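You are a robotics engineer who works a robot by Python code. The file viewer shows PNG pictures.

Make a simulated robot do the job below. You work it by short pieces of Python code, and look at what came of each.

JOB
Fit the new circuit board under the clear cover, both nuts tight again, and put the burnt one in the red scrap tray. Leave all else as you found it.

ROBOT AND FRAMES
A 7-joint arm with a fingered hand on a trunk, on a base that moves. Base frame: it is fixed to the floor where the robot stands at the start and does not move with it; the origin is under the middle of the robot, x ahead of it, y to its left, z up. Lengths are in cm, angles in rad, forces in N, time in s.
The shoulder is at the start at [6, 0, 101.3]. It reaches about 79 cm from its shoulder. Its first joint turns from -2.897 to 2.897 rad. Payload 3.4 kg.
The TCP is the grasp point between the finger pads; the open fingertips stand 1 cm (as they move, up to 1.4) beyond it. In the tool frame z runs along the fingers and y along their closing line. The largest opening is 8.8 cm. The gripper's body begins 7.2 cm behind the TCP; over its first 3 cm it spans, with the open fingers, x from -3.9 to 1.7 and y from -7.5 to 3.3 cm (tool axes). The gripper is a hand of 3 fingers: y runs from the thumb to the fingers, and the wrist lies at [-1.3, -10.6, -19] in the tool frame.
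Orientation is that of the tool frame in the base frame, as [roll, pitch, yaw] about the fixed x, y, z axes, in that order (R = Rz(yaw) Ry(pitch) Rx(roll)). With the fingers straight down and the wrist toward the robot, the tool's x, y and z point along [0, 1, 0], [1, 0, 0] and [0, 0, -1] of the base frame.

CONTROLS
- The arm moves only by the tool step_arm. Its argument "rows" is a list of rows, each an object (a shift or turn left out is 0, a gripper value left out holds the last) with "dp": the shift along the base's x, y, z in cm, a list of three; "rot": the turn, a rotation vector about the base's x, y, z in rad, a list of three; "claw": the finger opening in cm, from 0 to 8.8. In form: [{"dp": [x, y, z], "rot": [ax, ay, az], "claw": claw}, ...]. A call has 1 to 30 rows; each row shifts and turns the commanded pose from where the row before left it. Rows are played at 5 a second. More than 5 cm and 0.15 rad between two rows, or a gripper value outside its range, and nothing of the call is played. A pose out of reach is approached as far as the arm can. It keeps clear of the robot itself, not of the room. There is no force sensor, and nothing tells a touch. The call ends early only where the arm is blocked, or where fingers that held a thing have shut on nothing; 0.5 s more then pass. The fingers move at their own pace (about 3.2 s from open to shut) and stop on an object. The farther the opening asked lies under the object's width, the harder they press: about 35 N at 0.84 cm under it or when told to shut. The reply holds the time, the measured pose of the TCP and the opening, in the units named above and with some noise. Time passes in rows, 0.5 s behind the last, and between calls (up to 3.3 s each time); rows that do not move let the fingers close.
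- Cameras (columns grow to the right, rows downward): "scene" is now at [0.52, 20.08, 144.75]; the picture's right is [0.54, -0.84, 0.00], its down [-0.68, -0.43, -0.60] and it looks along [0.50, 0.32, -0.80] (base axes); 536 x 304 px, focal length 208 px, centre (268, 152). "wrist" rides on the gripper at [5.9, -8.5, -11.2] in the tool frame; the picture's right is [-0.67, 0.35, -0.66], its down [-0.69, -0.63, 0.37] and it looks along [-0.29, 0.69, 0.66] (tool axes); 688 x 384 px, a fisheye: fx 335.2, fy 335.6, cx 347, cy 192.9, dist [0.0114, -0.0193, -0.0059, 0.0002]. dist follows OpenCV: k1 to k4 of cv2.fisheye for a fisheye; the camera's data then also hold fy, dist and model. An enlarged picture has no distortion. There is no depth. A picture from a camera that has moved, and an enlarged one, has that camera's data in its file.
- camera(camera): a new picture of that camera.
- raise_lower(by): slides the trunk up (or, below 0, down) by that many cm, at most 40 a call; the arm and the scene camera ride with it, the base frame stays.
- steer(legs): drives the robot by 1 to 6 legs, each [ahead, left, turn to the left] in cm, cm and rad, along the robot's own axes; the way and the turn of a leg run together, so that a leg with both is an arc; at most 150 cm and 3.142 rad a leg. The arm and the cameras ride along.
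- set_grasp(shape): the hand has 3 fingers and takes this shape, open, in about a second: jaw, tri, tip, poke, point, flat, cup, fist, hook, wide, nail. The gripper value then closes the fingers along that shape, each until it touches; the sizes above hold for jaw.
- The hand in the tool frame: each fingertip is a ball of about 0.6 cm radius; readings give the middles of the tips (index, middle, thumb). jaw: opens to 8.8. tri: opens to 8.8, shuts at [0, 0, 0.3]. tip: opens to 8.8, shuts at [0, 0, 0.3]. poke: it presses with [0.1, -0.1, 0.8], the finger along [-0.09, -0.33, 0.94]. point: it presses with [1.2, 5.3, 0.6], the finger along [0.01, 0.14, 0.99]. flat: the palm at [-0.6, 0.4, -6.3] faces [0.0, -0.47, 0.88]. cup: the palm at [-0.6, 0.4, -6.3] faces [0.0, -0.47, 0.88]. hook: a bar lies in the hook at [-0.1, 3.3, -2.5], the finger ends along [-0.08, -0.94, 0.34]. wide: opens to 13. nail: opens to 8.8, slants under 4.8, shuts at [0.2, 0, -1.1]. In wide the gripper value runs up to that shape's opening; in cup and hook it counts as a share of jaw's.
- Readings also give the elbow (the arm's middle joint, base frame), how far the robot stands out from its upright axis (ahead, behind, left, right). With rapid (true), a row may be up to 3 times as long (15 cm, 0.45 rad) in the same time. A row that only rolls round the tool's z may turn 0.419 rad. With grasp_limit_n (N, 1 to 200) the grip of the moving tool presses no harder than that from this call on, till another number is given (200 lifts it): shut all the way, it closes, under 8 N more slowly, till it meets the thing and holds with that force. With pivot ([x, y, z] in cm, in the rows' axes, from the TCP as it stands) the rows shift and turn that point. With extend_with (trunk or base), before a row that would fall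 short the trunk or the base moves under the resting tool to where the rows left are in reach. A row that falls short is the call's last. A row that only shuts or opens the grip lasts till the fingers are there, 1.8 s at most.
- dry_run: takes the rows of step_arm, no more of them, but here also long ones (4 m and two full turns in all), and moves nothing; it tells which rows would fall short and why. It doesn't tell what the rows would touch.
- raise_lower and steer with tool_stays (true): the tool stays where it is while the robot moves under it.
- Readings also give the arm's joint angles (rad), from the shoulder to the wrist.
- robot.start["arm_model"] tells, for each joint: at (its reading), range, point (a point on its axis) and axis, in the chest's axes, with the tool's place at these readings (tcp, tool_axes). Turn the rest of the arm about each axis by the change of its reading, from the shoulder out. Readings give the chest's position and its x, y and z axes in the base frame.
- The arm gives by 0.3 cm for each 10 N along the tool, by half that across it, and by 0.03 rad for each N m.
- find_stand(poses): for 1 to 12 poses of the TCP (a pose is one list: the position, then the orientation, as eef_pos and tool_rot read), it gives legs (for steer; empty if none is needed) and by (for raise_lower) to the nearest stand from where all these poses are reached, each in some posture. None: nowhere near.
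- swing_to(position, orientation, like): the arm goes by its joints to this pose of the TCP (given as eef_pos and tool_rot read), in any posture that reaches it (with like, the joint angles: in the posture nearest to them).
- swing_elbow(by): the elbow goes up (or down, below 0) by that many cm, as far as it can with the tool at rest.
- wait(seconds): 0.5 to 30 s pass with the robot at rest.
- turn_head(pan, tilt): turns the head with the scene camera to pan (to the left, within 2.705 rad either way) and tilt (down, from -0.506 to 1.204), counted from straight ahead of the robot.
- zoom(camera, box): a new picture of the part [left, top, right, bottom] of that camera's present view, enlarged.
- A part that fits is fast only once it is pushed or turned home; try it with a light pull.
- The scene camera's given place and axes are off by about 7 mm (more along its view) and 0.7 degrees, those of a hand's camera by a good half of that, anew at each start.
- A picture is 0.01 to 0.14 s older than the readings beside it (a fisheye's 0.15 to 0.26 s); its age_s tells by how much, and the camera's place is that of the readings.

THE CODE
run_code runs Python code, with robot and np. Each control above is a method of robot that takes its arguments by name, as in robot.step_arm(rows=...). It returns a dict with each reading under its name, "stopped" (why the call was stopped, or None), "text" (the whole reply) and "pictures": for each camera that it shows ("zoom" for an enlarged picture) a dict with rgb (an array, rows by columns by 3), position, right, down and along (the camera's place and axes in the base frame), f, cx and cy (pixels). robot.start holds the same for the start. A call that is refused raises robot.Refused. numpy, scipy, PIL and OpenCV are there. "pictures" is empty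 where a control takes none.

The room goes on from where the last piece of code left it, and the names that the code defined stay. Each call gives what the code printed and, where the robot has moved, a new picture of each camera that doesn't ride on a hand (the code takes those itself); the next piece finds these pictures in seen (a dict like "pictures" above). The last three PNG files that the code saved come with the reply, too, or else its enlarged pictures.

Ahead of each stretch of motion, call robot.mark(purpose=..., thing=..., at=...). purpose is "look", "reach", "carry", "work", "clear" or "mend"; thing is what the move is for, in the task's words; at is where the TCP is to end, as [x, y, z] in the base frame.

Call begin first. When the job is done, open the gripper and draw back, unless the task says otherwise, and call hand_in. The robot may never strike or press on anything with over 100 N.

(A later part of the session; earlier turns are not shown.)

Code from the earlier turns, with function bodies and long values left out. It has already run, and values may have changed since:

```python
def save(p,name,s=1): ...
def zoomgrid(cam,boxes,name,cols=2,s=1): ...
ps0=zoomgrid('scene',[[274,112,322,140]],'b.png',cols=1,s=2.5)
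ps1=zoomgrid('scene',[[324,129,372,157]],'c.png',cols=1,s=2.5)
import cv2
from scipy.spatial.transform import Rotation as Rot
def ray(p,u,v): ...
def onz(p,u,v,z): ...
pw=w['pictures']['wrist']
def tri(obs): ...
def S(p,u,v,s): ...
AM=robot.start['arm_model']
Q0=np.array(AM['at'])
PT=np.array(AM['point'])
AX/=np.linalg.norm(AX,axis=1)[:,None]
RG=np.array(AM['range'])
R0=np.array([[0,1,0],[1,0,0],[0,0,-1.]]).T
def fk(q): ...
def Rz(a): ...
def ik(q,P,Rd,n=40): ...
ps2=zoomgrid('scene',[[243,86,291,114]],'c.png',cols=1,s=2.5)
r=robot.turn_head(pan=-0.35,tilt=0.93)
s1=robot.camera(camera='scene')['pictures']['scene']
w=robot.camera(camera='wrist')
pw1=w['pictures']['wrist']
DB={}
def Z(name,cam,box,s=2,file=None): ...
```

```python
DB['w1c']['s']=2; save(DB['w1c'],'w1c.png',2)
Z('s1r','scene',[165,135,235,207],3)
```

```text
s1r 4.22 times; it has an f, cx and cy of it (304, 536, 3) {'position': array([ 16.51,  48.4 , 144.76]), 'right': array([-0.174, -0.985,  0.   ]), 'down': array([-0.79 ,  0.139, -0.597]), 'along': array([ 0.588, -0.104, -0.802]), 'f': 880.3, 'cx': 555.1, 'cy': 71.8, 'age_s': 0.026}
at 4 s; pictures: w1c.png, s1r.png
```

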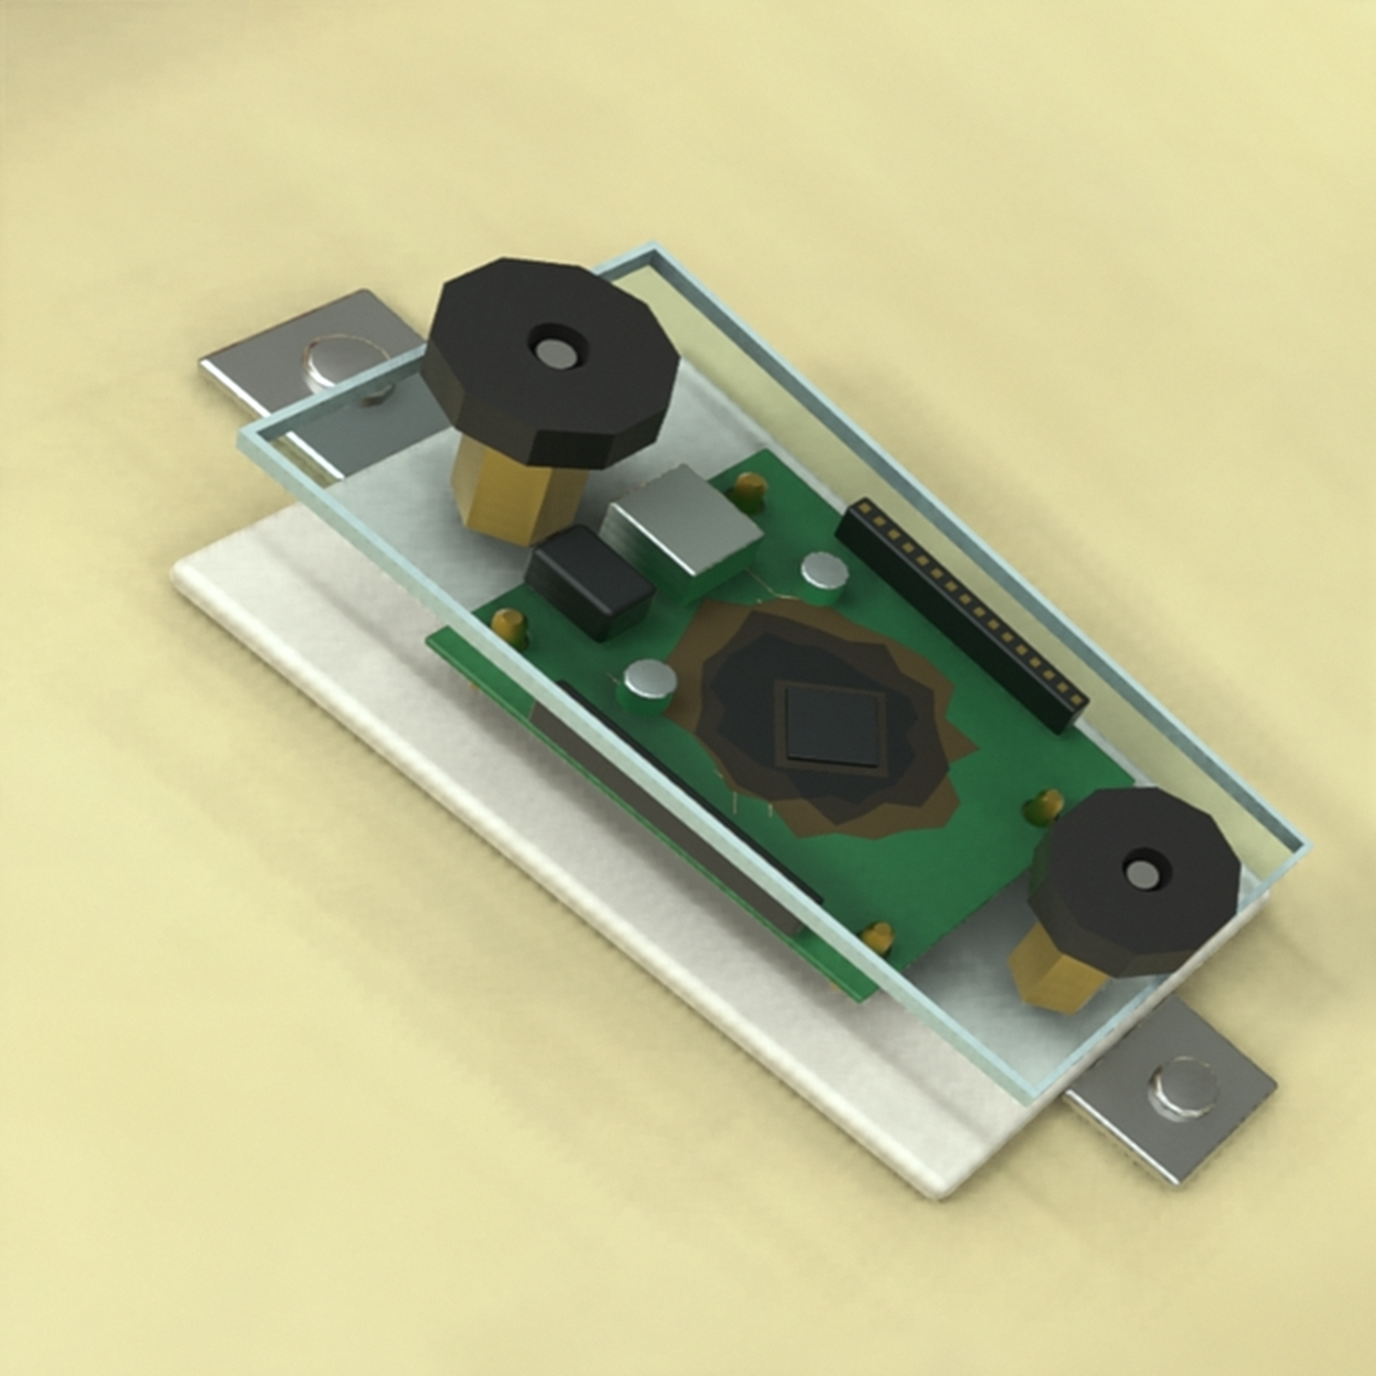

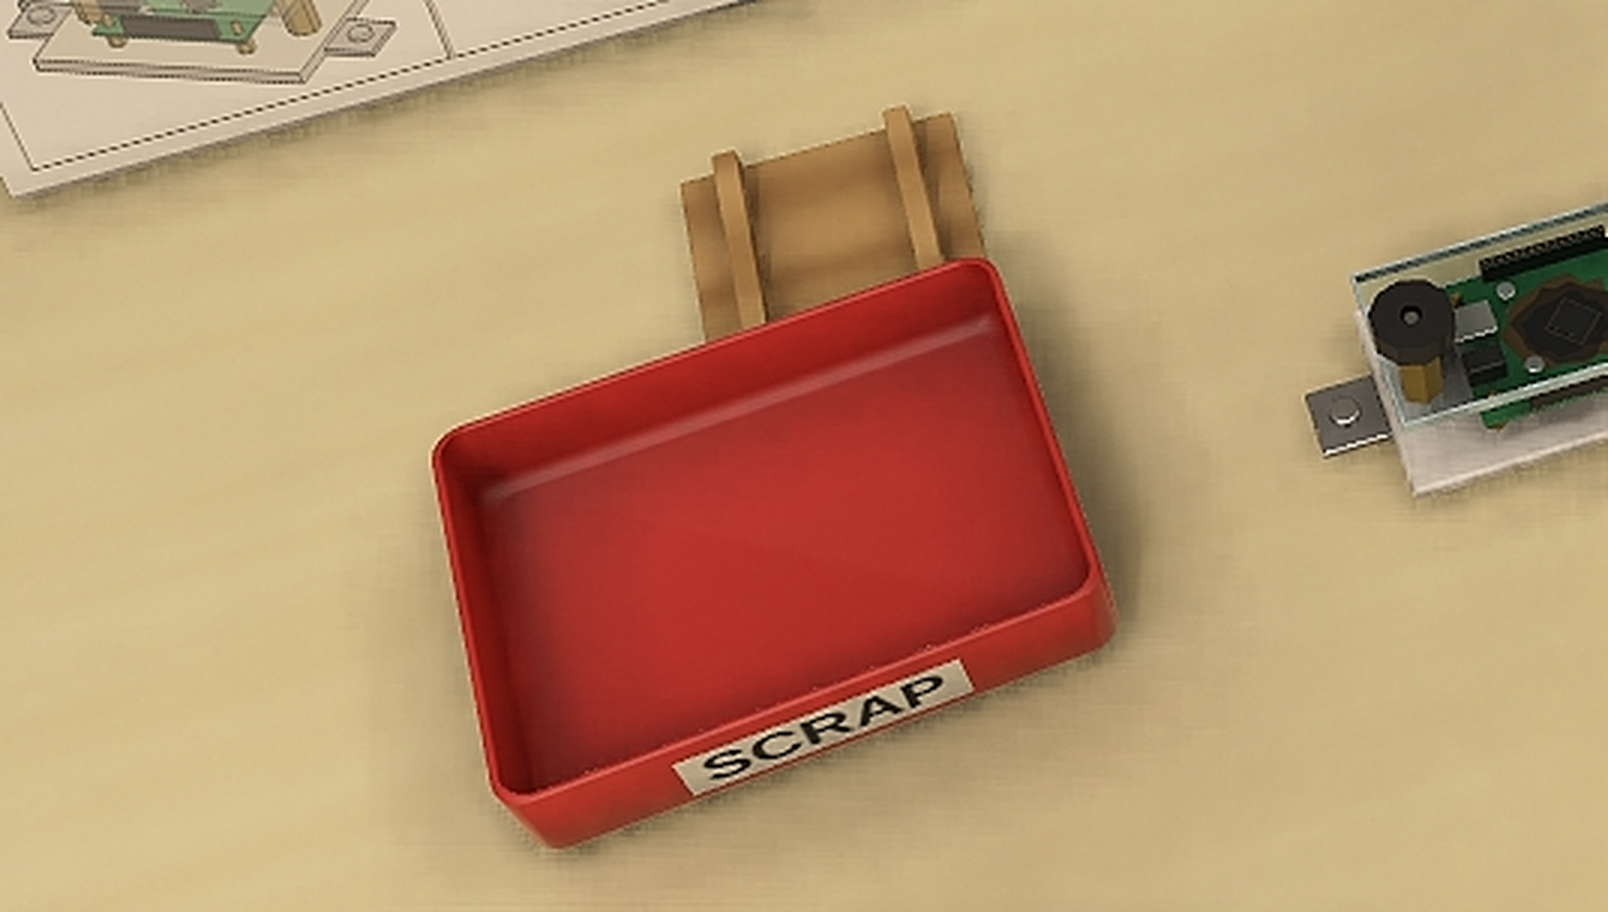

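```python
from scipy.optimize import least_squares
OBS={}
OBS['w1c']=dict(nL=(558,345),sL=(557,353),nR=(1147,869),sR=(1142,875),cFL=(238,430),cBL=(654,241),cBR=(1312,846),cFR=(1036,1097),eLF=(198,361),eLB=(365,288),eRF=(1179,1185),eRB=(1278,1084),cap1=(824,570),cap2=(650,678),chip=(833,724),pBL=(751,481),pFL=(508,618),pBR=(1052,797),pFR=(882,930),bFL=(426,637),bBL=(765,449),bBR=(1134,779),bFR=(863,997))
OBS['s1c']=dict(nL=(365,349),sL=(366,356),nR=(957,177),sR=(957,184),cBL=(243,271),cBR=(965,67),cFR=(1097,353),cFL=(350,572),eLF=(191,630),eLB=(152,511),eRF=(1184,335),eRB=(1131,224),cap1=(554,301),cap2=(611,447),chip=(690,361),pBL=(456,312),pBR=(823,238),pFR=(892,398),pFL=(528,506),bBR=(822,182),bFR=(934,447),bFL=(514,572))
OBS['s0c']=dict(nL=(431,176),nR=(992,340),cBL=(417,101),cBR=(1104,297),cFR=(1001,541),cFL=(295,329),eLF=(194,352),eLB=(245,260),eRF=(1141,633),eRB=(1177,537),cap1=(639,275),cap2=(582,393),chip=(706,384),pBL=(558,236),pBR=(884,360),bBL=(545,222),bFL=(440,436),bFR=(838,556))
for k in('s0c','s0n','s0r'):DB[k]['cam']='scene'
H=0.173; RT=Rz(H); C0=np.array([62.,43.3,0])
def toT(P): return RT.T@(np.array(P)-C0)
def frT(P): return RT@np.array(P,float)+C0
CAL={'wrist':np.zeros(6),'scene':np.zeros(6)}; PER={}
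def key(p): return (p['cam'],)+tuple(np.round(p['position'],2))
def campose(p,cal=None,per=None):
    if 'Rc' not in p:
        M=np.array([p['right'],p['down'],p['along']]).T;U,_,Vt=np.linalg.svd(M);p['Rc']=U@Vt
    R=p['Rc']; c=CAL[p['cam']] if cal is None else cal
    e=PER.get(key(p),np.zeros(6)) if per is None else per
    return np.array(p['position'])+R@c[:3]+e[:3], Rot.from_rotvec(e[3:]).as_matrix()@R@Rot.from_rotvec(c[3:]).as_matrix()
def proj(p,X,cal=None,per=None):
    o,R=campose(p,cal,per);Y=(np.atleast_2d(X)-o)@R
    uv=np.c_[p['f']*Y[:,0]/Y[:,2]+p['cx'],p['f']*Y[:,1]/Y[:,2]+p['cy']]
    return uv*p['s']
def cray(p,u,v):
    o,R=campose(p);d=R@np.array([(u/p['s']-p['cx'])/p['f'],(v/p['s']-p['cy'])/p['f'],1]);return o,d/np.linalg.norm(d)
def conz(p,u,v,z):
    o,d=cray(p,u,v);return o+d*(z-o[2])/d[2]
def ctri(obs):
    A=np.zeros((3,3));b=np.zeros(3);R=[]
    for n,u,v in obs:
        o,d=cray(DB[n],u,v);M=np.eye(3)-np.outer(d,d);A+=M;b+=M@o;R.append((o,M))
    X=np.linalg.solve(A,b);return X,[round(float(np.linalg.norm(M@(X-o))),3) for o,M in R]
PTS={}
def bundle(show=True):
    names=sorted({k for o in OBS.values() for k in o if len({key(DB[n]) for n,oo in OBS.items() if k in oo})>1})
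    X0=np.array([ctri([(n,)+tuple(o[k]) for n,o in OBS.items() if k in o])[0] for k in names])
    keys=sorted({key(DB[n]) for n in OBS}); idx={k:i for i,k in enumerate(names)}
    def un(x): return x[:6],x[6:12],x[12:12+6*len(keys)].reshape(-1,6),x[12+6*len(keys):].reshape(-1,3)
    def res(x,det=False):
        cw,cs,per,X=un(x);out=[cw/np.array([.25,.25,.35,.005,.005,.005]),cs/np.array([.45,.45,.8,.008,.008,.008])];D={}
        for i,k in enumerate(keys):
            far=k[0]=='scene' and k[1]<5
            out.append(per[i]/(np.array([.4,.4,.1,.001,.001,.005]) if far else np.array([.03,.03,.03,.001,.001,.001])))
        for n,o in OBS.items():
            p=DB[n];ks=[k for k in o if k in idx]
            if not ks: continue
            e=proj(p,X[[idx[k] for k in ks]],cw if p['cam']=='wrist' else cs,per[keys.index(key(p))])-np.array([o[k] for k in ks])
            D[n]=dict(zip(ks,np.round(np.linalg.norm(e,axis=1),1).tolist()));out.append(e.ravel()/p.get('sig',1.5))
        return D if det else np.concatenate(out)
    x0=np.r_[CAL['wrist'],CAL['scene'],np.zeros(6*len(keys)),X0.ravel()]
    s=least_squares(res,x0,loss='soft_l1',f_scale=2.,x_scale='jac');cw,cs,per,X=un(s.x)
    sd=un(np.sqrt(np.diag(np.linalg.inv(s.jac.T@s.jac))))
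    CAL['wrist']=cw;CAL['scene']=cs
    for i,k in enumerate(keys):PER[k]=per[i]
    for k in names:PTS[k]=X[idx[k]]
    print('wrist',cw[:3],cw[3:]*1000,'sd',sd[0][:3],sd[0][3:]*1000);print('scene',cs[:3],cs[3:]*1000)
    for i,k in enumerate(keys):print(k[0],np.array(k[1:]),per[i][:3],per[i][3:]*1000)
    if show:
        for k in names:print(k,toT(PTS[k]),sd[3][idx[k]])
    for n,d in res(s.x,True).items():print(n,'rms',round(float(np.sqrt(np.mean(np.square(list(d.values()))))),1),{k:v for k,v in d.items() if v>3})
bundle()
```

```text
wrist [-0.136  0.128 -0.152] [ 4.619  4.48  -1.176] sd [0.239 0.224 0.33 ] [4.353 4.115 4.108]
scene [-0.072 -0.422 -0.139] [ 2.706 -0.485  8.079]
scene [  0.52  20.08 144.75] [ 0.114 -0.314  0.016] [ 0.14   0.046 -1.588]
scene [ 16.51  48.4  144.76] [ 0.002  0.002 -0.   ] [-0.069  0.007 -0.023]
wrist [ 48.15  34.01 109.48] [-0.003 -0.    -0.001] [-0.039 -0.223  0.081]
bBL [ 4.301  3.244 76.658] [0.459 0.354 0.657]
bBR [ 4.16  -3.589 76.769] [0.466 0.299 0.654]
bFL [-1.082  3.325 76.66 ] [0.391 0.333 0.639]
bFR [-1.123 -3.509 76.587] [0.401 0.286 0.64 ]
cBL [ 4.617  5.799 78.296] [0.451 0.372 0.627]
cBR [ 4.45  -6.16  78.275] [0.473 0.286 0.628]
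cFL [-1.328  5.862 78.419] [0.384 0.353 0.614]
cFR [-1.441 -6.064 78.307] [0.401 0.272 0.616]
cap1 [ 3.103  1.265 77.25 ] [0.441 0.328 0.638]
cap2 [ 0.166  1.308 77.253] [0.406 0.319 0.632]
chip [ 1.58  -0.433 76.8  ] [0.426 0.311 0.642]
eLB [ 2.863  8.107 75.26 ] [0.432 0.395 0.669]
eLF [ 0.518  8.145 75.238] [0.406 0.387 0.665]
eRB [ 2.688 -8.422 75.177] [0.459 0.28  0.67 ]
eRF [ 0.317 -8.395 75.236] [0.43  0.276 0.664]
nL [ 1.622  4.628 79.657] [0.415 0.348 0.601]
nR [ 1.535 -4.887 79.583] [0.431 0.281 0.603]
pBL [ 3.38   2.78  77.327] [0.442 0.341 0.638]
pBR [ 2.721 -3.093 77.293] [0.445 0.297 0.638]
pFL [-0.466  2.843 77.315] [0.398 0.33  0.633]
pFR [-0.534 -3.052 77.333] [0.406 0.289 0.634]
sL [ 1.64   4.624 79.457] [0.416 0.349 0.604]
sR [ 1.503 -4.89  79.448] [0.432 0.281 0.608]
w1c rms 0.9 {}
s1c rms 1.0 {}
s0c rms 0.9 {}
at 4 s; pictures: none, as the robot has not moved
```

```python
CMD={'p':toT([57.285,29.55,98.125]),'psi':1.745-np.pi/2-H,'claw':8.8}
LOG=[]
def rd(r):
    R=Rot.from_euler('xyz',r['tool_rot']).as_matrix(); M=RT.T@R@R0.T
    psi=np.arctan2(M[1,0],M[0,0]); psi+=2*np.pi*np.round((CMD['psi']-psi)/2/np.pi)
    return toT(r['eef_pos']),psi,(RT.T@R)[:2,2]
def rep(r):
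    global LAST
    LAST=r;p,psi,tl=rd(r);LOG.append((dict(CMD),r))
    print(f"t={r['clock']} T={p} err={p-CMD['p']} psi={psi:.3f} ({psi-CMD['psi']:+.3f}) tilt={tl} gap={r['finger_gap']} stop={r['stopped']}")
    print('   tips',r['fingertips'],'q',r['joint angles'],'chest z',r['chest position'][2])
    known={'stopped','text','clock','eef_pos','tool_rot','finger_gap','shape','fingertips','joint angles','elbow','trunk travel left (down, up)','robot x, y, heading','stands out','chest position','chest axes','head pan, tilt','pictures'}
    ex={k:v for k,v in r.items() if k not in known}
    if ex: print('   EXTRA',ex)
def mkrows(seq):
    rows=[];p=CMD['p'].copy();psi=CMD['psi']
    for q,a,c in seq:
        row={'dp':(RT@(q-p)).tolist(),'rot':[0,0,float(a-psi)]}
        if c is not None: row['claw']=float(c)
        rows.append(row);p=q;psi=a
    return rows
def play(seq,**kw):
    r=robot.step_arm(rows=mkrows(seq),**kw)
    CMD['p']=np.array(seq[-1][0],float);CMD['psi']=seq[-1][1]
    cl=[c for _,_,c in seq if c is not None]
    if cl:CMD['claw']=cl[-1]
    rep(r);return r
def path(wps,v=3.5,w=0.14,claw=None,claw_at=0.,rnd=2.0,ease=True):
    """wps: list of (a,l,z,psi); rounded corners, eased ends"""
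    W=np.array([list(CMD['p'])+[CMD['psi']]]+[list(x) for x in wps],float)
    P=[W[0]]
    for i in range(1,len(W)-1):
        d0=W[i-1]-W[i];d1=W[i+1]-W[i]
        A=W[i]+d0*min(.5,rnd/max(np.linalg.norm(d0[:3]),1e-6));B=W[i]+d1*min(.5,rnd/max(np.linalg.norm(d1[:3]),1e-6))
        P+=[(1-t)**2*A+2*t*(1-t)*W[i]+t*t*B for t in np.linspace(0,1,12)]
    P=np.array(P+[W[-1]]);d=np.diff(P,axis=0)
    s=np.r_[0,np.cumsum(np.maximum(np.linalg.norm(d[:,:3],axis=1)/v,abs(d[:,3])/w)+1e-9)]
    n=1
    while True:
        sp=np.minimum(1,np.minimum(np.arange(n)+.8,n-1-np.arange(n)+.8)/2.2) if ease else np.ones(n)
        if sp.sum()>=s[-1]-1e-6:break
        n+=1
    t=np.cumsum(sp)/sp.sum()*s[-1];Q=np.array([np.interp(t,s,P[:,k]) for k in range(4)]).T
    return [(Q[i,:3],Q[i,3],claw if (claw is not None and i>=int(claw_at*n)) else None) for i in range(n)]
def mark(pur,thing,T): robot.mark(purpose=pur,thing=thing,at=[round(float(x),2) for x in frT(T[:3])])
def pix(cam,X):
    p=robot.camera(camera=cam)['pictures'][cam];p['cam']=cam;o,R=campose(p);Y=(np.atleast_2d(X)-o)@R
    if cam=='wrist':
        K=np.array([[p['f'],0,p['cx']],[0,p['fy'],p['cy']],[0,0,1.]])
        return cv2.fisheye.projectPoints(Y[None],np.zeros(3),np.zeros(3),K,np.array(p['dist'],float))[0][0],p
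    return np.c_[p['f']*Y[:,0]/Y[:,2]+p['cx'],p['f']*Y[:,1]/Y[:,2]+p['cy']],p
def ZX(name,cam,X,m=6,s=None):
    uv,p=pix(cam,np.array(X));h,w=p['rgb'].shape[:2]
    b=[max(0,uv[:,0].min()-m),max(0,uv[:,1].min()-m),min(w,uv[:,0].max()+m),min(h,uv[:,1].max()+m)]
    r=robot.zoom(camera=cam,box=[int(round(x)) for x in b]);z=r['pictures']['zoom'];z['s']=s or (2 if cam=='wrist' else 2.5);z['cam']=cam;z['read']=LAST;z['cmd']=dict(CMD);DB[name]=z
    save(z,name+'.png',z['s']);print(name,np.round(b),r['text'][:11],z['rgb'].shape);return z
CT=lambda:[PTS[k] for k in('cBL','cBR','cFL','cFR','eLB','eLF','eRB','eRF','nL','nR')]
mark('reach','right nut',[1.5,-4.9,79.7])
r=play(path([(-3.5,-9.5,93,-1.1)],claw=4.6))
print(r['pictures'].keys())
ZX('w2c','wrist',CT())
r=play(path([(0,-6.2,88,-2.1)]))
ZX('w3c','wrist',CT())
save(robot.camera(camera='wrist')['pictures']['wrist'],'a.png',2)
```

```text
t=6.6 T=[-3.209 -9.652 93.18 ] err=[ 0.291 -0.152  0.18 ] psi=-1.101 (-0.001) tilt=[-0.003 -0.008] gap=4.54 stop=None
   tips [[0.47, 2.87, 0.27], [-0.88, 2.87, 0.29], [0.05, -3.01, 0.21]] q [0.77, -0.03, 0.747, 2.215, -0.812, 0.796, 1.625] chest z 101.24
   EXTRA {"joints allow a turn about the tool's z of": [2.618, -0.524]}
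dict_keys([])
w2c [  0. 216. 187. 356.] 0.99 times; (688, 688, 3)
t=8.7 T=[ 0.134 -6.378 88.05 ] err=[ 0.134 -0.178  0.05 ] psi=-2.102 (-0.002) tilt=[ 0.    -0.003] gap=4.54 stop=None
   tips [[0.47, 2.87, 0.27], [-0.88, 2.87, 0.29], [0.05, -3.01, 0.21]] q [0.419, 0.635, 0.654, 1.639, -0.82, 1.557, 2.59] chest z 101.25
   EXTRA {"joints allow a turn about the tool's z of": [1.571, -1.745]}
w3c [178. 251. 277. 384.] 3.83 times; (688, 688, 3)
at 9 s; pictures: scene, w2c.png, w3c.png, a.png
```

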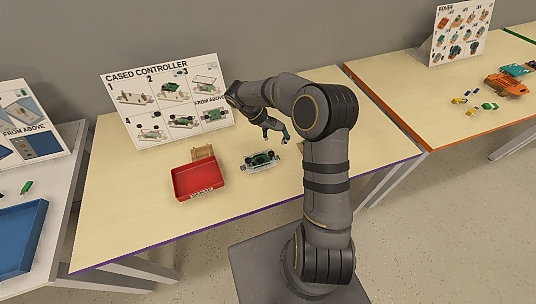

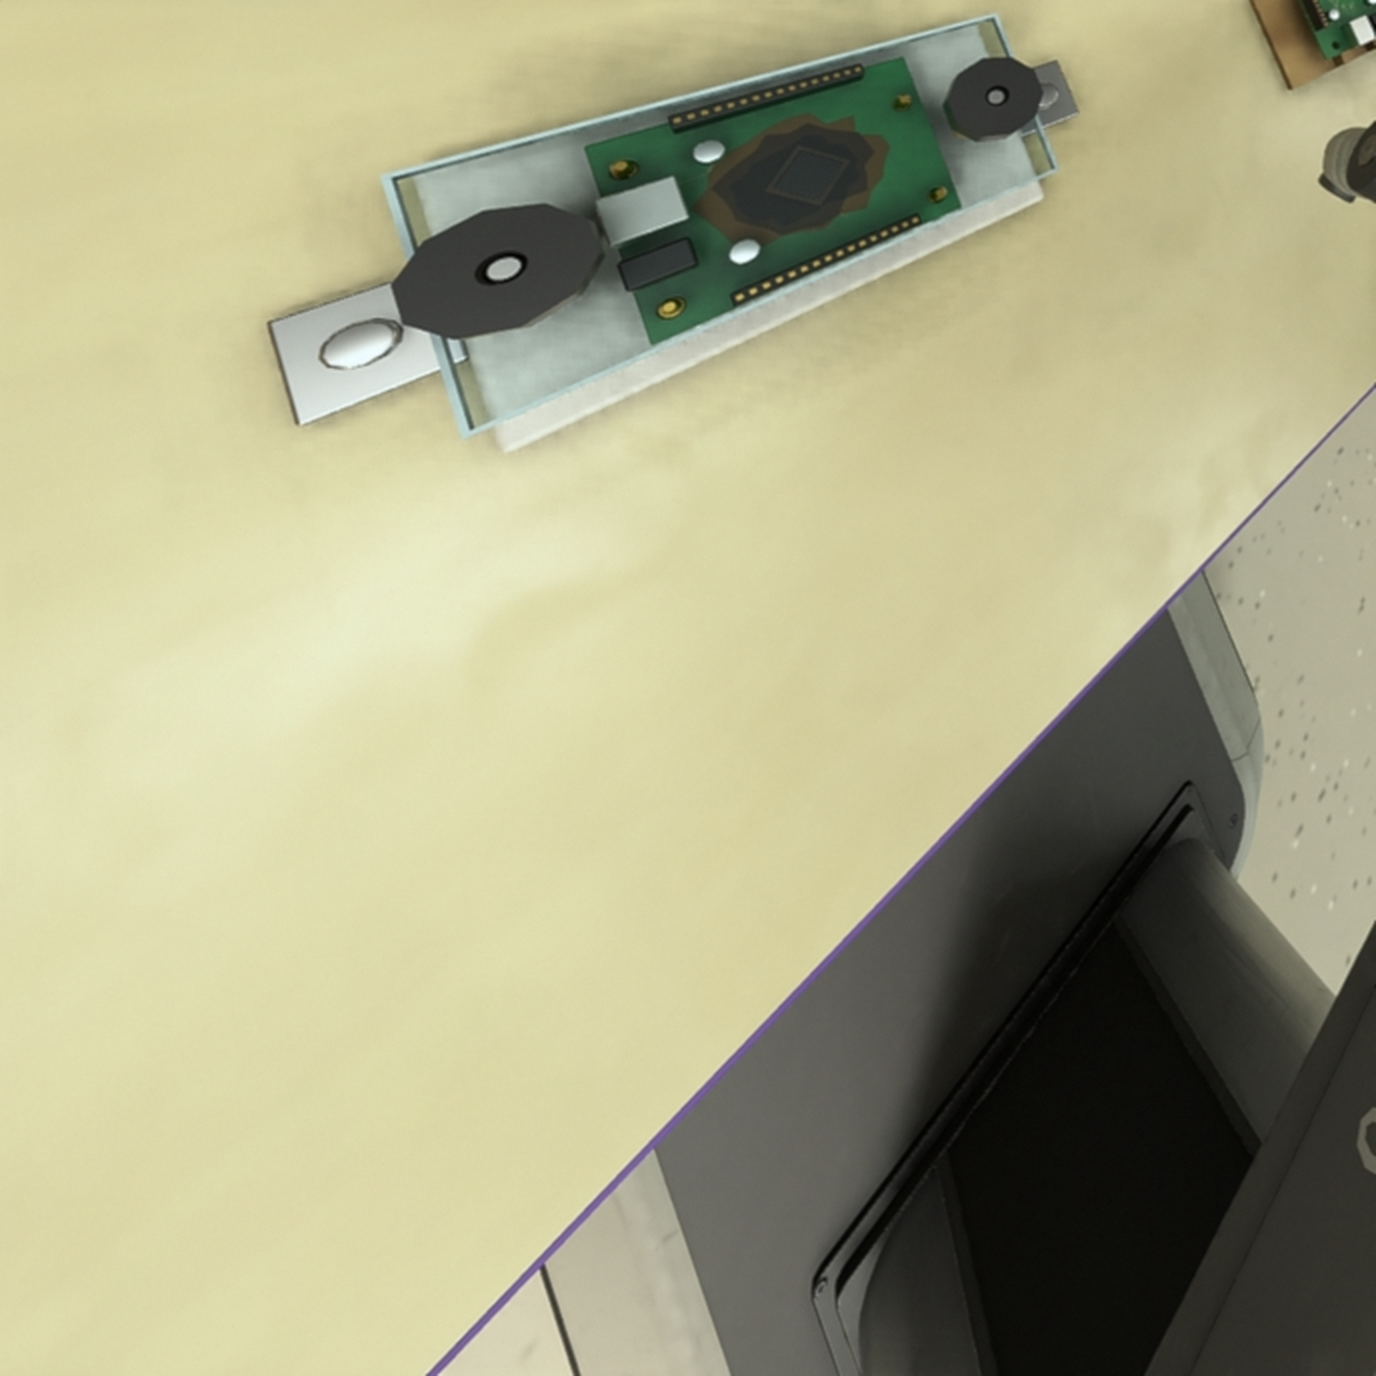

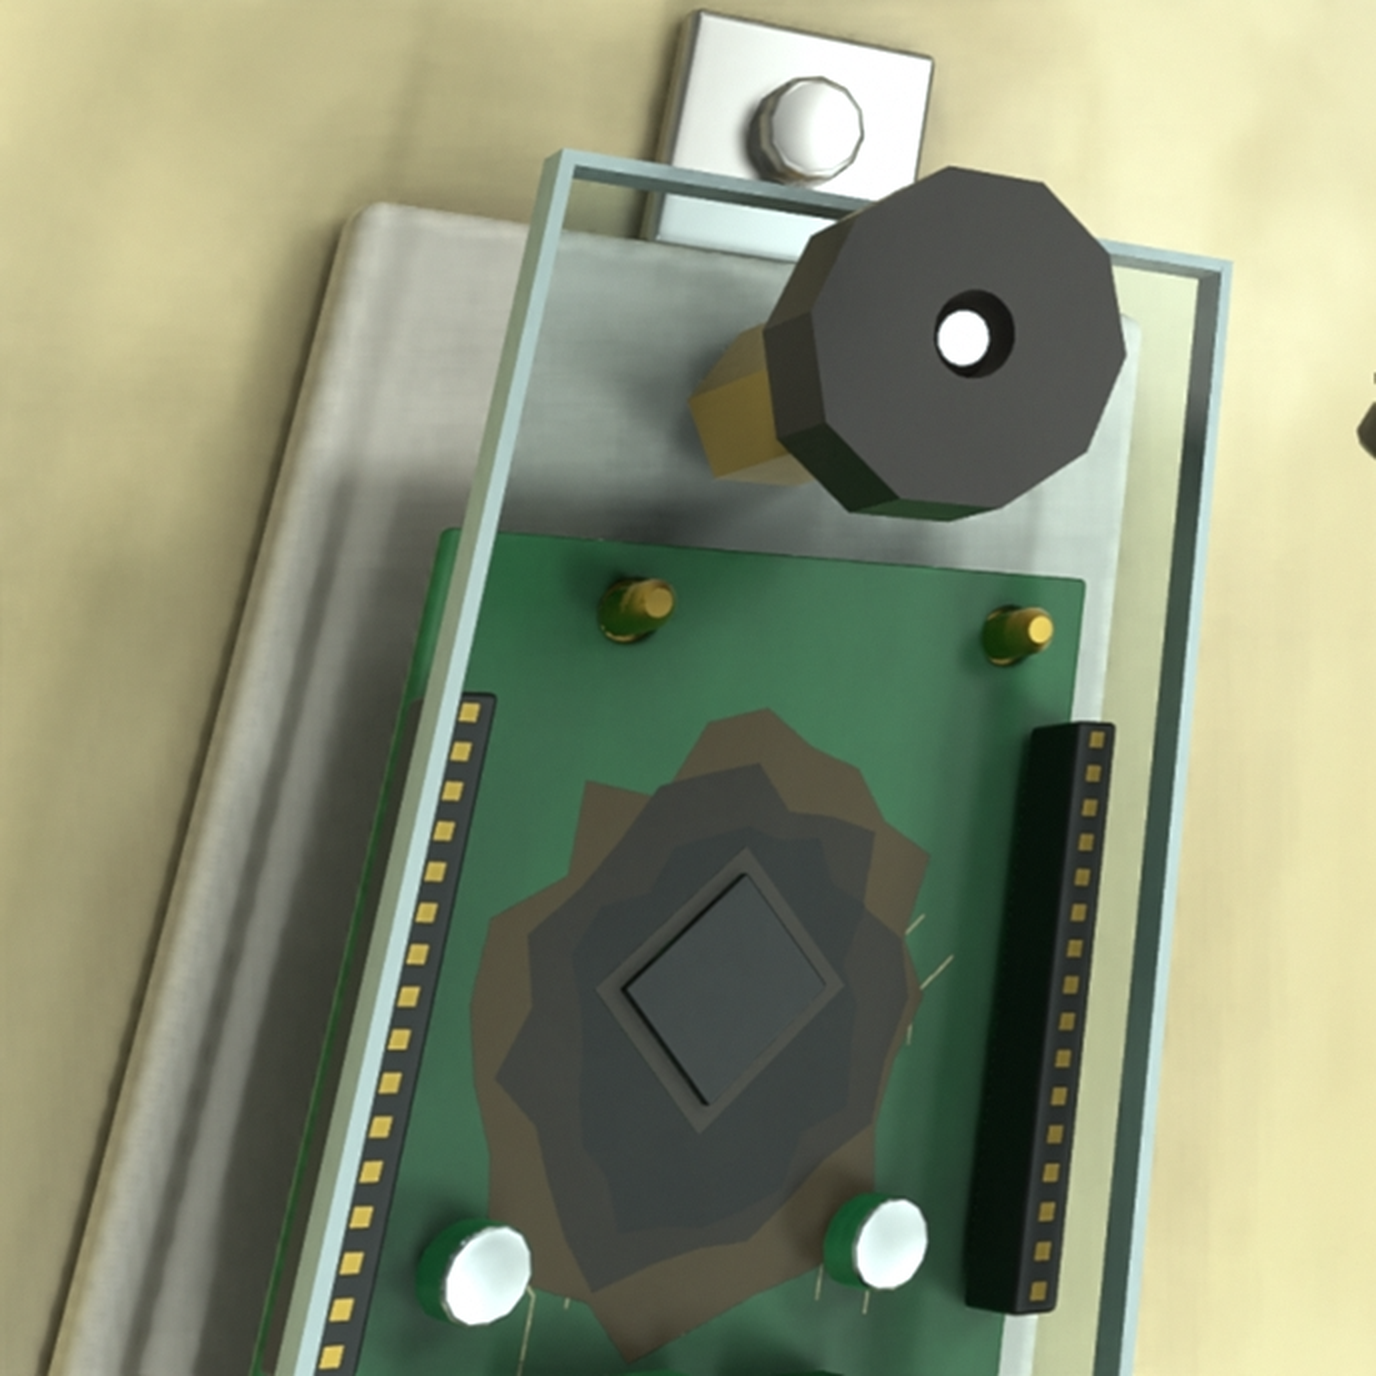

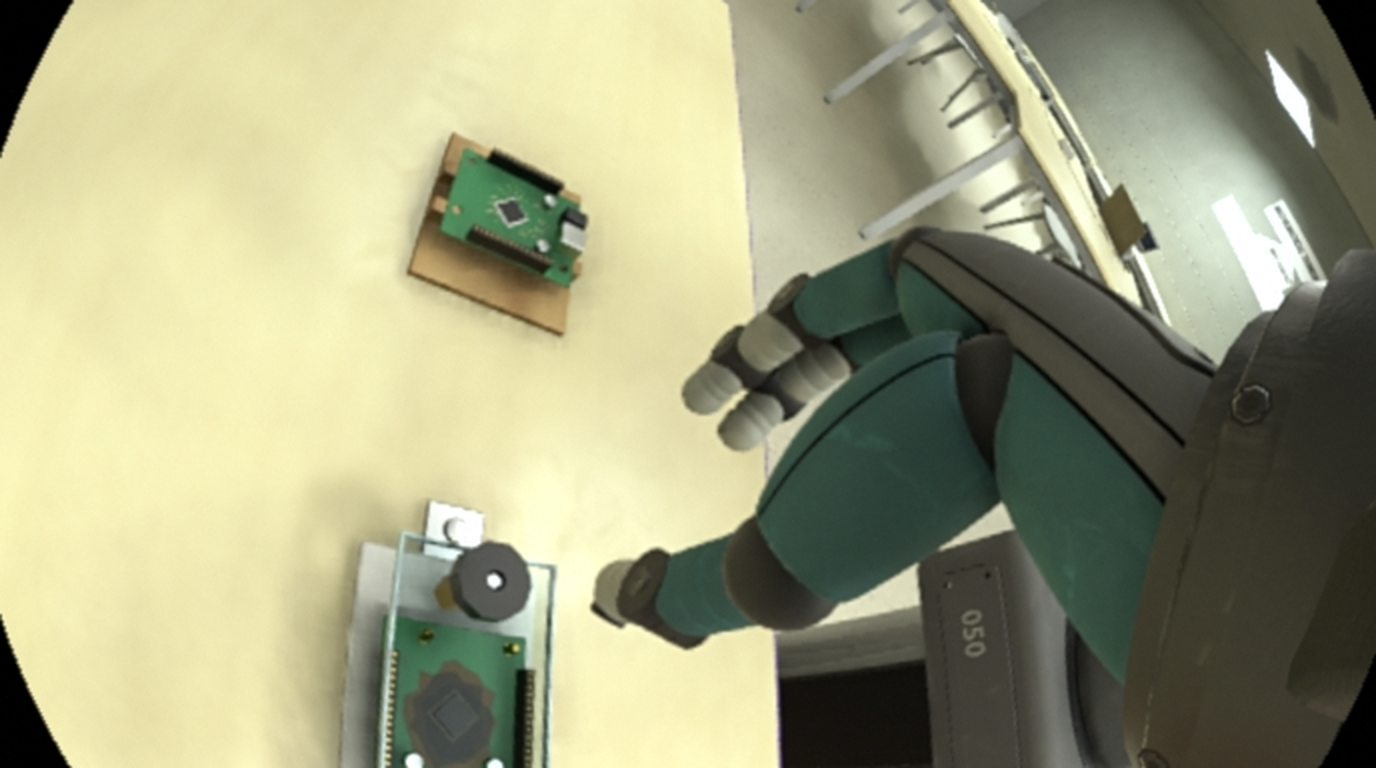

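```python
print(DB['w3c']['position'],DB['w3c']['along'])
z=ZX('w3d','wrist',CT()); print(z['position'],z['along'], z['f'],z['cx'],z['cy'],DB['w3c']['f'],DB['w3c']['cx'],DB['w3c']['cy'])
Z('w3n','wrist',[200,62,300,170],2)
for end in (-2.6,-3.0,-3.4):
    rows=mkrows([(np.array([1.5,-4.9,79.6]),end,None)]+[(np.array([1.5,-4.9,79.6]),end+0.25*i,None) for i in range(1,29)])
    print(end,robot.dry_run(rows=rows)['text'][:260])
```

```text
[71.73 43.18 99.  ] [-0.511 -0.553 -0.658]
w3d [178. 251. 277. 384.] 3.83 times; (688, 688, 3)
[71.73 43.18 99.  ] [-0.511 -0.553 -0.658] 1283.3 886.5 -227.8 1283.3 886.5 -227.8
w3n 5.51 times; it has an f, cx and cy of it (688, 688, 3) {'position': array([71.73, 43.18, 99.  ]), 'right': array([-0.75 , -0.088,  0.656]), 'down': array([-0.421,  0.829, -0.369]), 'along': array([-0.511, -0.553, -0.658]), 'f': 1848.6, 'cx': 932.7, 'cy': 815.1, 'age_s': 0.194}
-2.6 every row is in reach
fingertips at the last pose, as now bent (base frame): [[64.6, 35.7, 79.3], [63.2, 35.9, 79.3], [64.9, 41.6, 79.3]]
-3.0 every row is in reach
fingertips at the last pose, as now bent (base frame): [[63.5, 35.9, 79.3], [62.3, 36.6, 79.3], [66.1, 41.2, 79.3]]
-3.4 every row is in reach
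fingertips at the last pose, as now bent (base frame): [[62.5, 36.5, 79.3], [61.6, 37.6, 79.3], [66.9, 40.4, 79.3]]
at 9 s; pictures: scene, w3d.png, w3n.png
```

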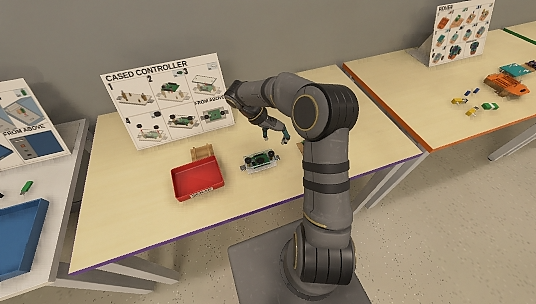

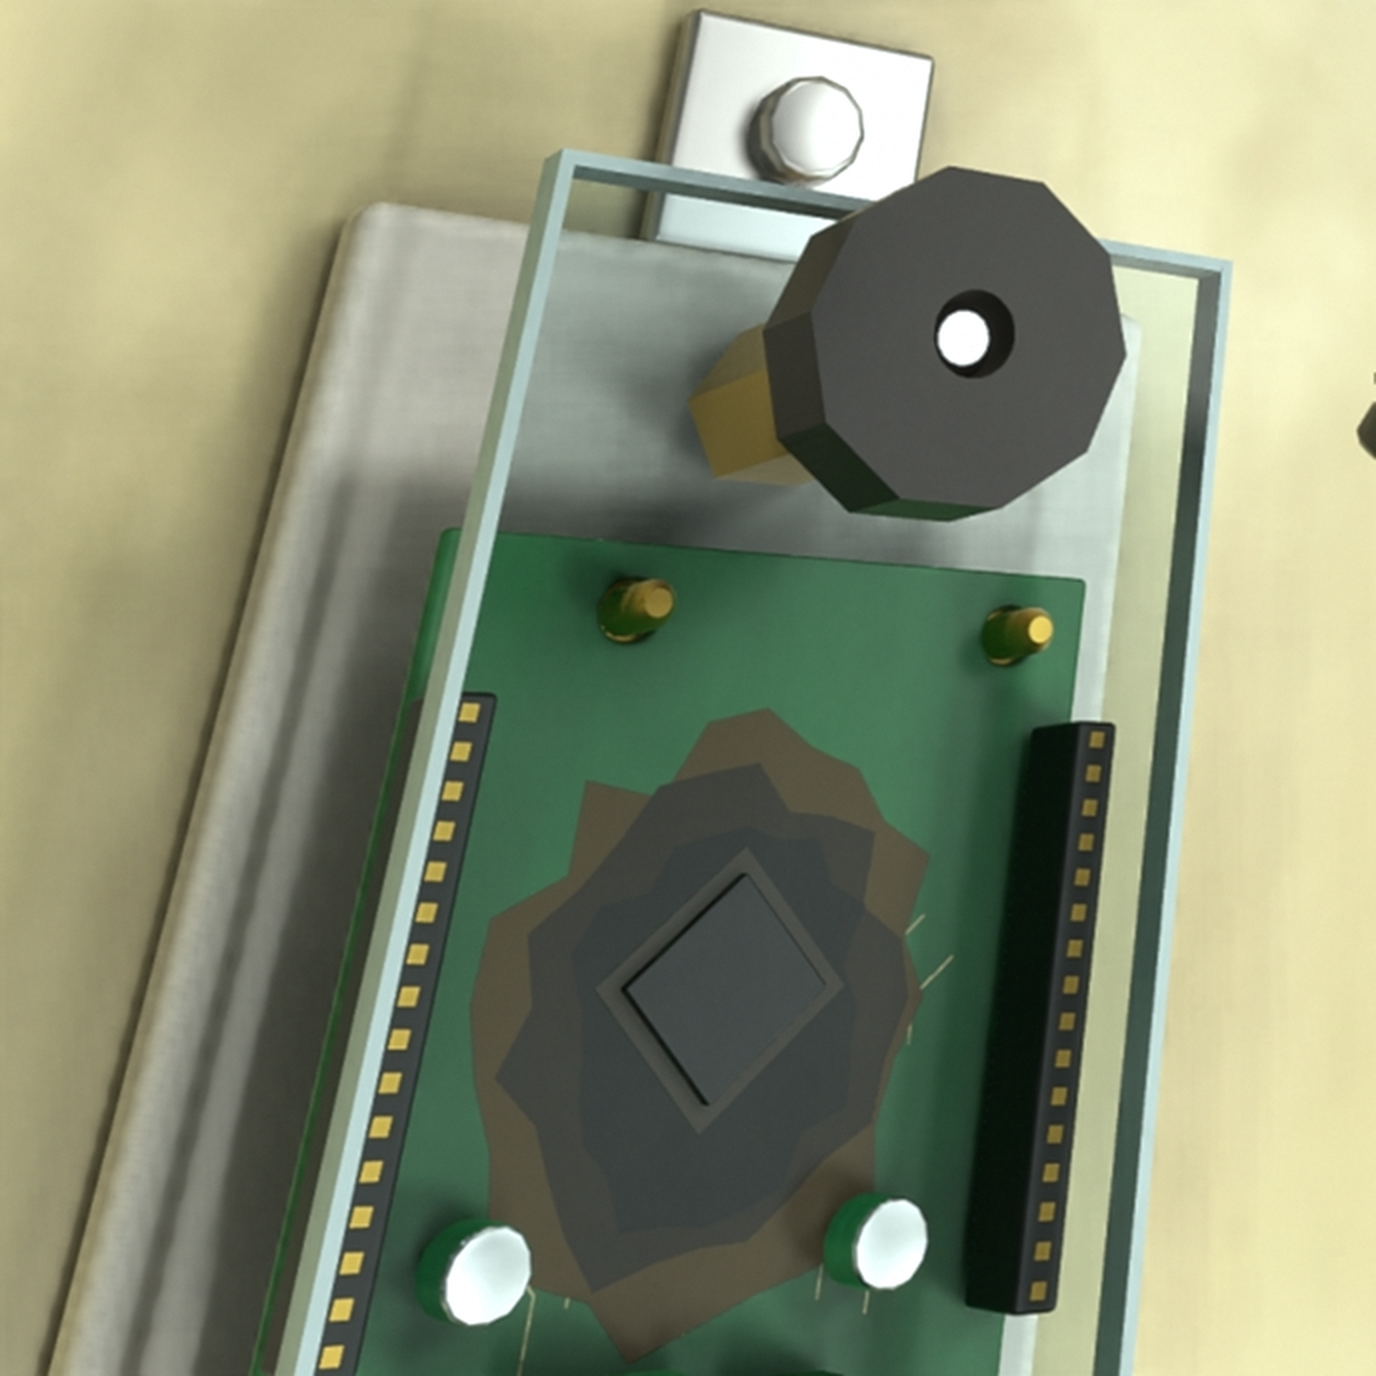

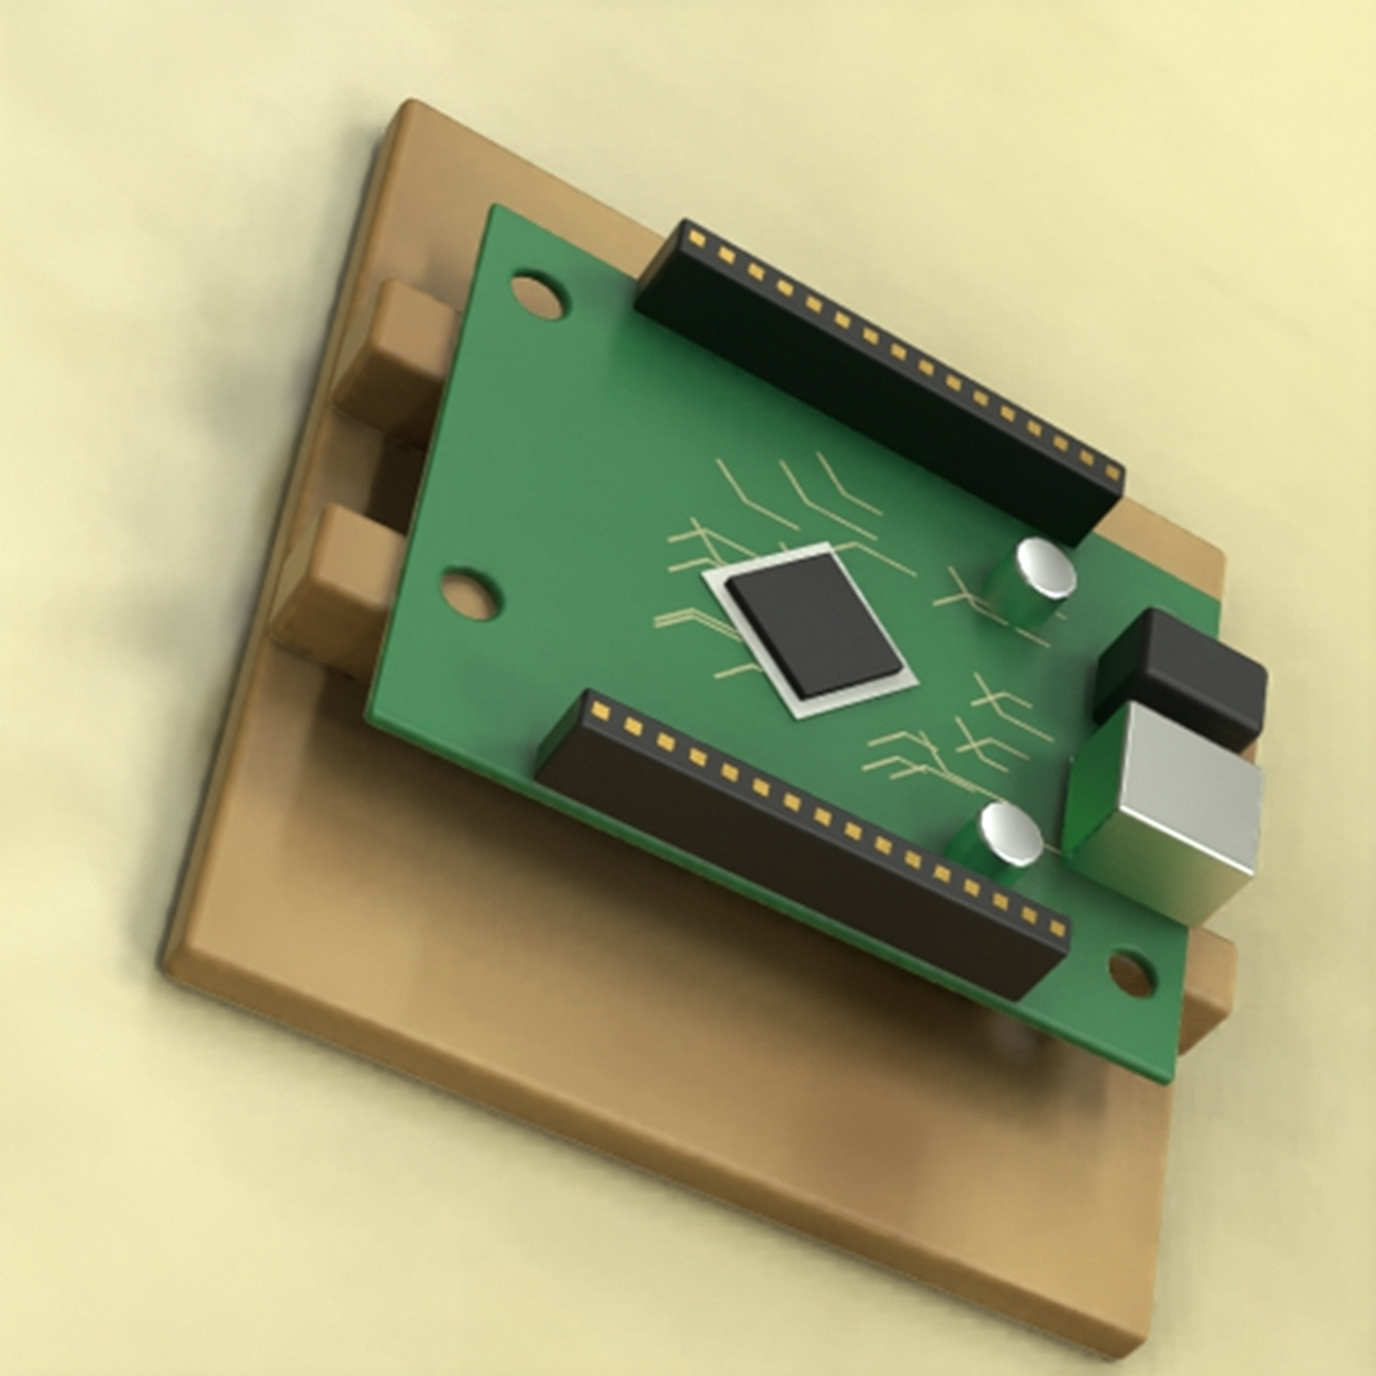

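```python
OBS['w2c']=dict(nL=(501,268),sL=(504,268),nR=(995,97),sR=(996,97),cBL=(381,175),cFL=(463,437),cBR=(998,14),cFR=(1057,171),eLB=(268,322),eLF=(298,425),eRB=(1058,60),eRF=(1079,111),cap1=(708,151),cap2=(744,251),chip=(809,174),pBL=(620,168),pFL=(668,308),pBR=(903,101),pFR=(939,193),bBL=(586,147),bFL=(651,344),bBR=(904,57),bFR=(961,208))
OBS['w3c']=dict(nR=(975,333),sR=(963,338),cBR=(563,149),cFR=(1233,262),eRB=(697,10),eRF=(935,57),pBR=(657,601),pFR=(1039,630),bBR=(445,529),bFR=(1085,580),cap1=(485,1275),cap2=(891,1243),chip=(727,988))
OBS['w3n']=dict(NhFR=(541,295),NhBR=(472,593),NhBL=(1133,973),NFR=(495,203),NBR=(366,712),NBL=(1173,1078),Ncap1=(1011,833),Ncap2=(1045,568),Nchip=(815,625))
OBS['s0n']=dict(NhBR=(640,177),NhFR=(846,236),NhBL=(530,431),NhFL=(782,507),NBR=(552,129),NFR=(896,228),NBL=(467,437),NFL=(823,541),Ncap1=(579,342),Ncap2=(772,401),Nchip=(689,312))
bundle()
zt=PTS['nR'][2]
V=np.array([toT(conz(DB['w3c'],u,v,zt)) for u,v in [(950,166),(1044,182),(1109,253),(1127,353),(1088,450),(999,507),(897,499),(824,423),(812,312),(862,214)]])
c=V.mean(0);print(c,np.linalg.norm(V-c,axis=1),np.degrees(np.arctan2(*(V-c)[:,1::-1].T))%36)
V=np.array([toT(conz(DB['w1c'],u,v,zt)) for u,v in [(503,257),(581,265),(649,305),(680,359),(668,410),(613,437),(533,430),(462,390),(428,334),(445,283)]])
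c=V.mean(0);print(c,np.linalg.norm(V-c,axis=1),np.degrees(np.arctan2(*(V-c)[:,1::-1].T))%36)
```

```text
wrist [-0.156  0.657 -0.64 ] [ 6.582 -2.712 -6.763] sd [0.216 0.151 0.247] [3.547 2.798 3.393]
scene [-0.225  0.015 -1.32 ] [ 0.074  4.933 12.961]
scene [  0.52  20.08 144.75] [-0.298  0.193 -0.04 ] [ 0.429  0.535 -0.801]
scene [ 16.51  48.4  144.76] [-0.    -0.001  0.005] [-0.658 -0.104 -0.139]
wrist [ 48.15  34.01 109.48] [ 0.007  0.025 -0.038] [  0.83   -0.038 -12.059]
wrist [ 60.23  43.82 104.17] [-0.05  -0.041  0.024] [-1.022  1.392  0.567]
wrist [71.73 43.18 99.  ] [0.04  0.01  0.009] [-0.056 -0.764  3.659]
NBL [ -2.989 -19.982  76.155] [0.062 0.069 0.358]
NBR [  3.979 -20.125  76.176] [0.071 0.071 0.359]
NFR [  3.801 -25.598  76.223] [0.091 0.097 0.36 ]
Ncap1 [ -0.983 -21.198  76.773] [0.066 0.073 0.357]
Ncap2 [ -1.07  -24.187  76.756] [0.078 0.089 0.358]
Nchip [  0.719 -22.787  76.324] [0.074 0.081 0.359]
NhBL [ -2.525 -20.869  76.172] [0.065 0.073 0.358]
NhBR [  3.407 -21.613  76.218] [0.075 0.077 0.359]
NhFR [  3.319 -24.874  76.238] [0.087 0.093 0.36 ]
bBL [ 3.776  3.167 76.213] [0.092 0.11  0.365]
bBR [ 3.674 -3.774 76.203] [0.059 0.071 0.358]
bFL [-1.653  3.298 76.192] [0.085 0.102 0.36 ]
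bFR [-1.807 -3.636 76.229] [0.058 0.065 0.355]
cBL [ 4.139  5.77  77.844] [0.098 0.124 0.36 ]
cBR [ 3.828 -6.369 77.92 ] [0.054 0.06  0.352]
cFL [-1.854  5.883 77.936] [0.095 0.117 0.356]
cFR [-2.128 -6.205 77.947] [0.052 0.053 0.35 ]
cap1 [ 2.599  1.171 76.749] [0.074 0.096 0.355]
cap2 [-0.385  1.244 76.769] [0.074 0.092 0.354]
chip [ 1.007 -0.533 76.354] [0.067 0.083 0.356]
eLB [ 2.351  8.119 74.785] [0.106 0.135 0.369]
eLF [-0.016  8.176 74.756] [0.105 0.133 0.367]
eRB [ 1.983 -8.631 74.838] [0.047 0.049 0.362]
eRF [-0.382 -8.584 74.862] [0.045 0.046 0.361]
nL [ 1.118  4.604 79.21 ] [0.089 0.113 0.353]
nR [ 0.883 -5.047 79.259] [0.052 0.06  0.347]
pBL [ 2.859  2.716 76.872] [0.086 0.105 0.361]
pBR [ 2.171 -3.246 76.819] [0.059 0.071 0.355]
pFL [-1.017  2.808 76.831] [0.083 0.1   0.36 ]
pFR [-1.11  -3.158 76.822] [0.059 0.068 0.354]
sL [ 1.128  4.596 79.016] [0.089 0.113 0.355]
sR [ 0.891 -5.048 79.068] [0.052 0.06  0.348]
w1c rms 1.7 {'cFR': 4.7}
s1c rms 1.3 {}
s0c rms 1.2 {}
w2c rms 1.3 {}
w3c rms 1.0 {}
w3n rms 0.4 {}
s0n rms 0.8 {}
[ 0.883 -5.046 79.259] [1.329 1.343 1.336 1.338 1.334 1.325 1.353 1.353 1.324 1.313] [33.935 34.023 34.663 35.002 34.978 33.536 33.453 34.455 34.778 34.077]
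[ 1.086  4.573 79.259] [1.345 1.364 1.353 1.33  1.352 1.354 1.344 1.332 1.331 1.326] [34.017 34.266 33.894 33.716 32.933 33.661 33.403 33.391 33.909 33.761]
at 9 s; pictures: none, as the robot has not moved
```

```python
for c,r in LOG: print(r['text'],'\n')
def camintool(p,r):
    R=Rot.from_euler('xyz',r['tool_rot']).as_matrix()
    return R.T@(np.array(p['position'])-r['eef_pos']),R.T@np.array([p['right'],p['down'],p['along']]).T
print(camintool(pw,robot.start))
print(camintool(DB['w1c'],{'tool_rot':[3.141,0,1.745],'eef_pos':[57.29,29.57,98.12]}))
for n in('w2c','w3c'):print(camintool(DB[n],DB[n]['read']))
for r in [robot.start]+[x[1] for x in LOG]:
    p,R,_,_=fk(np.array(r['joint angles']));A=np.array(r['chest axes']).T
    print(A@p+r['chest position']-np.array(r['eef_pos']),Rot.from_matrix(A@R@Rot.from_euler('xyz',r['tool_rot']).as_matrix().T).as_rotvec()*1000)
```

```text
clock: 6.6
eef_pos: [60.5, 33.24, 93.18]
tool_rot: [3.136, 0.006, 0.643]
finger_gap: 4.54
shape: jaw
fingertips: [[0.47, 2.87, 0.27], [-0.88, 2.87, 0.29], [0.05, -3.01, 0.21]]
joint angles: [0.77, -0.03, 0.747, 2.215, -0.812, 0.796, 1.625]
elbow: [25.96, 37.19, 127.4]
joints allow a turn about the tool's z of: [2.618, -0.524]
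trunk travel left (down, up): [-48.6, 10.4]
robot x, y, heading: [17.84, 35.24, 0.176]
stands out: [45.3, 25.2, 26.0, 26.9]
chest position: [17.51, 35.36, 101.24]
chest axes: [[0.9848, 0.1738, 0.0004], [-0.1738, 0.9848, -0.0005], [-0.0005, 0.0004, 1.0]]
head pan, tilt: [-0.349, 0.932] 

clock: 8.7
eef_pos: [63.23, 37.04, 88.05]
tool_rot: [3.139, -0.002, -0.358]
finger_gap: 4.54
shape: jaw
fingertips: [[0.47, 2.87, 0.27], [-0.88, 2.87, 0.29], [0.05, -3.01, 0.21]]
joint angles: [0.419, 0.635, 0.654, 1.639, -0.82, 1.557, 2.59]
elbow: [41.15, 33.7, 120.81]
joints allow a turn about the tool's z of: [1.571, -1.745]
trunk travel left (down, up): [-48.6, 10.4]
robot x, y, heading: [17.84, 35.24, 0.176]
stands out: [57.6, 25.2, 26.0, 26.9]
chest position: [17.55, 35.36, 101.25]
chest axes: [[0.9848, 0.1738, 0.0], [-0.1738, 0.9848, -0.0005], [-0.0001, 0.0005, 1.0]]
head pan, tilt: [-0.349, 0.932] 

(array([  5.949,  -8.366, -11.131]), array([[-0.671, -0.685, -0.285],
       [ 0.348, -0.63 ,  0.694],
       [-0.655,  0.366,  0.661]]))
(array([  5.957,  -8.225, -11.365]), array([[-0.669, -0.686, -0.286],
       [ 0.349, -0.629,  0.694],
       [-0.656,  0.365,  0.661]]))
(array([  6.062,  -8.567, -11.075]), array([[-0.672, -0.683, -0.284],
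       [ 0.348, -0.631,  0.694],
       [-0.653,  0.367,  0.662]]))
(array([  5.832,  -8.701, -10.961]), array([[-0.67 , -0.685, -0.286],
       [ 0.347, -0.629,  0.695],
       [-0.656,  0.366,  0.659]]))
[ 0.119 -0.028 -0.01 ] [ 1.238  0.672 -1.537]
[ 0.035  0.069 -0.08 ] [ 3.297 -0.993 -2.743]
[ 0.094  0.088 -0.049] [-0.075  1.373  0.483]
at 9 s; pictures: none, as the robot has not moved
```

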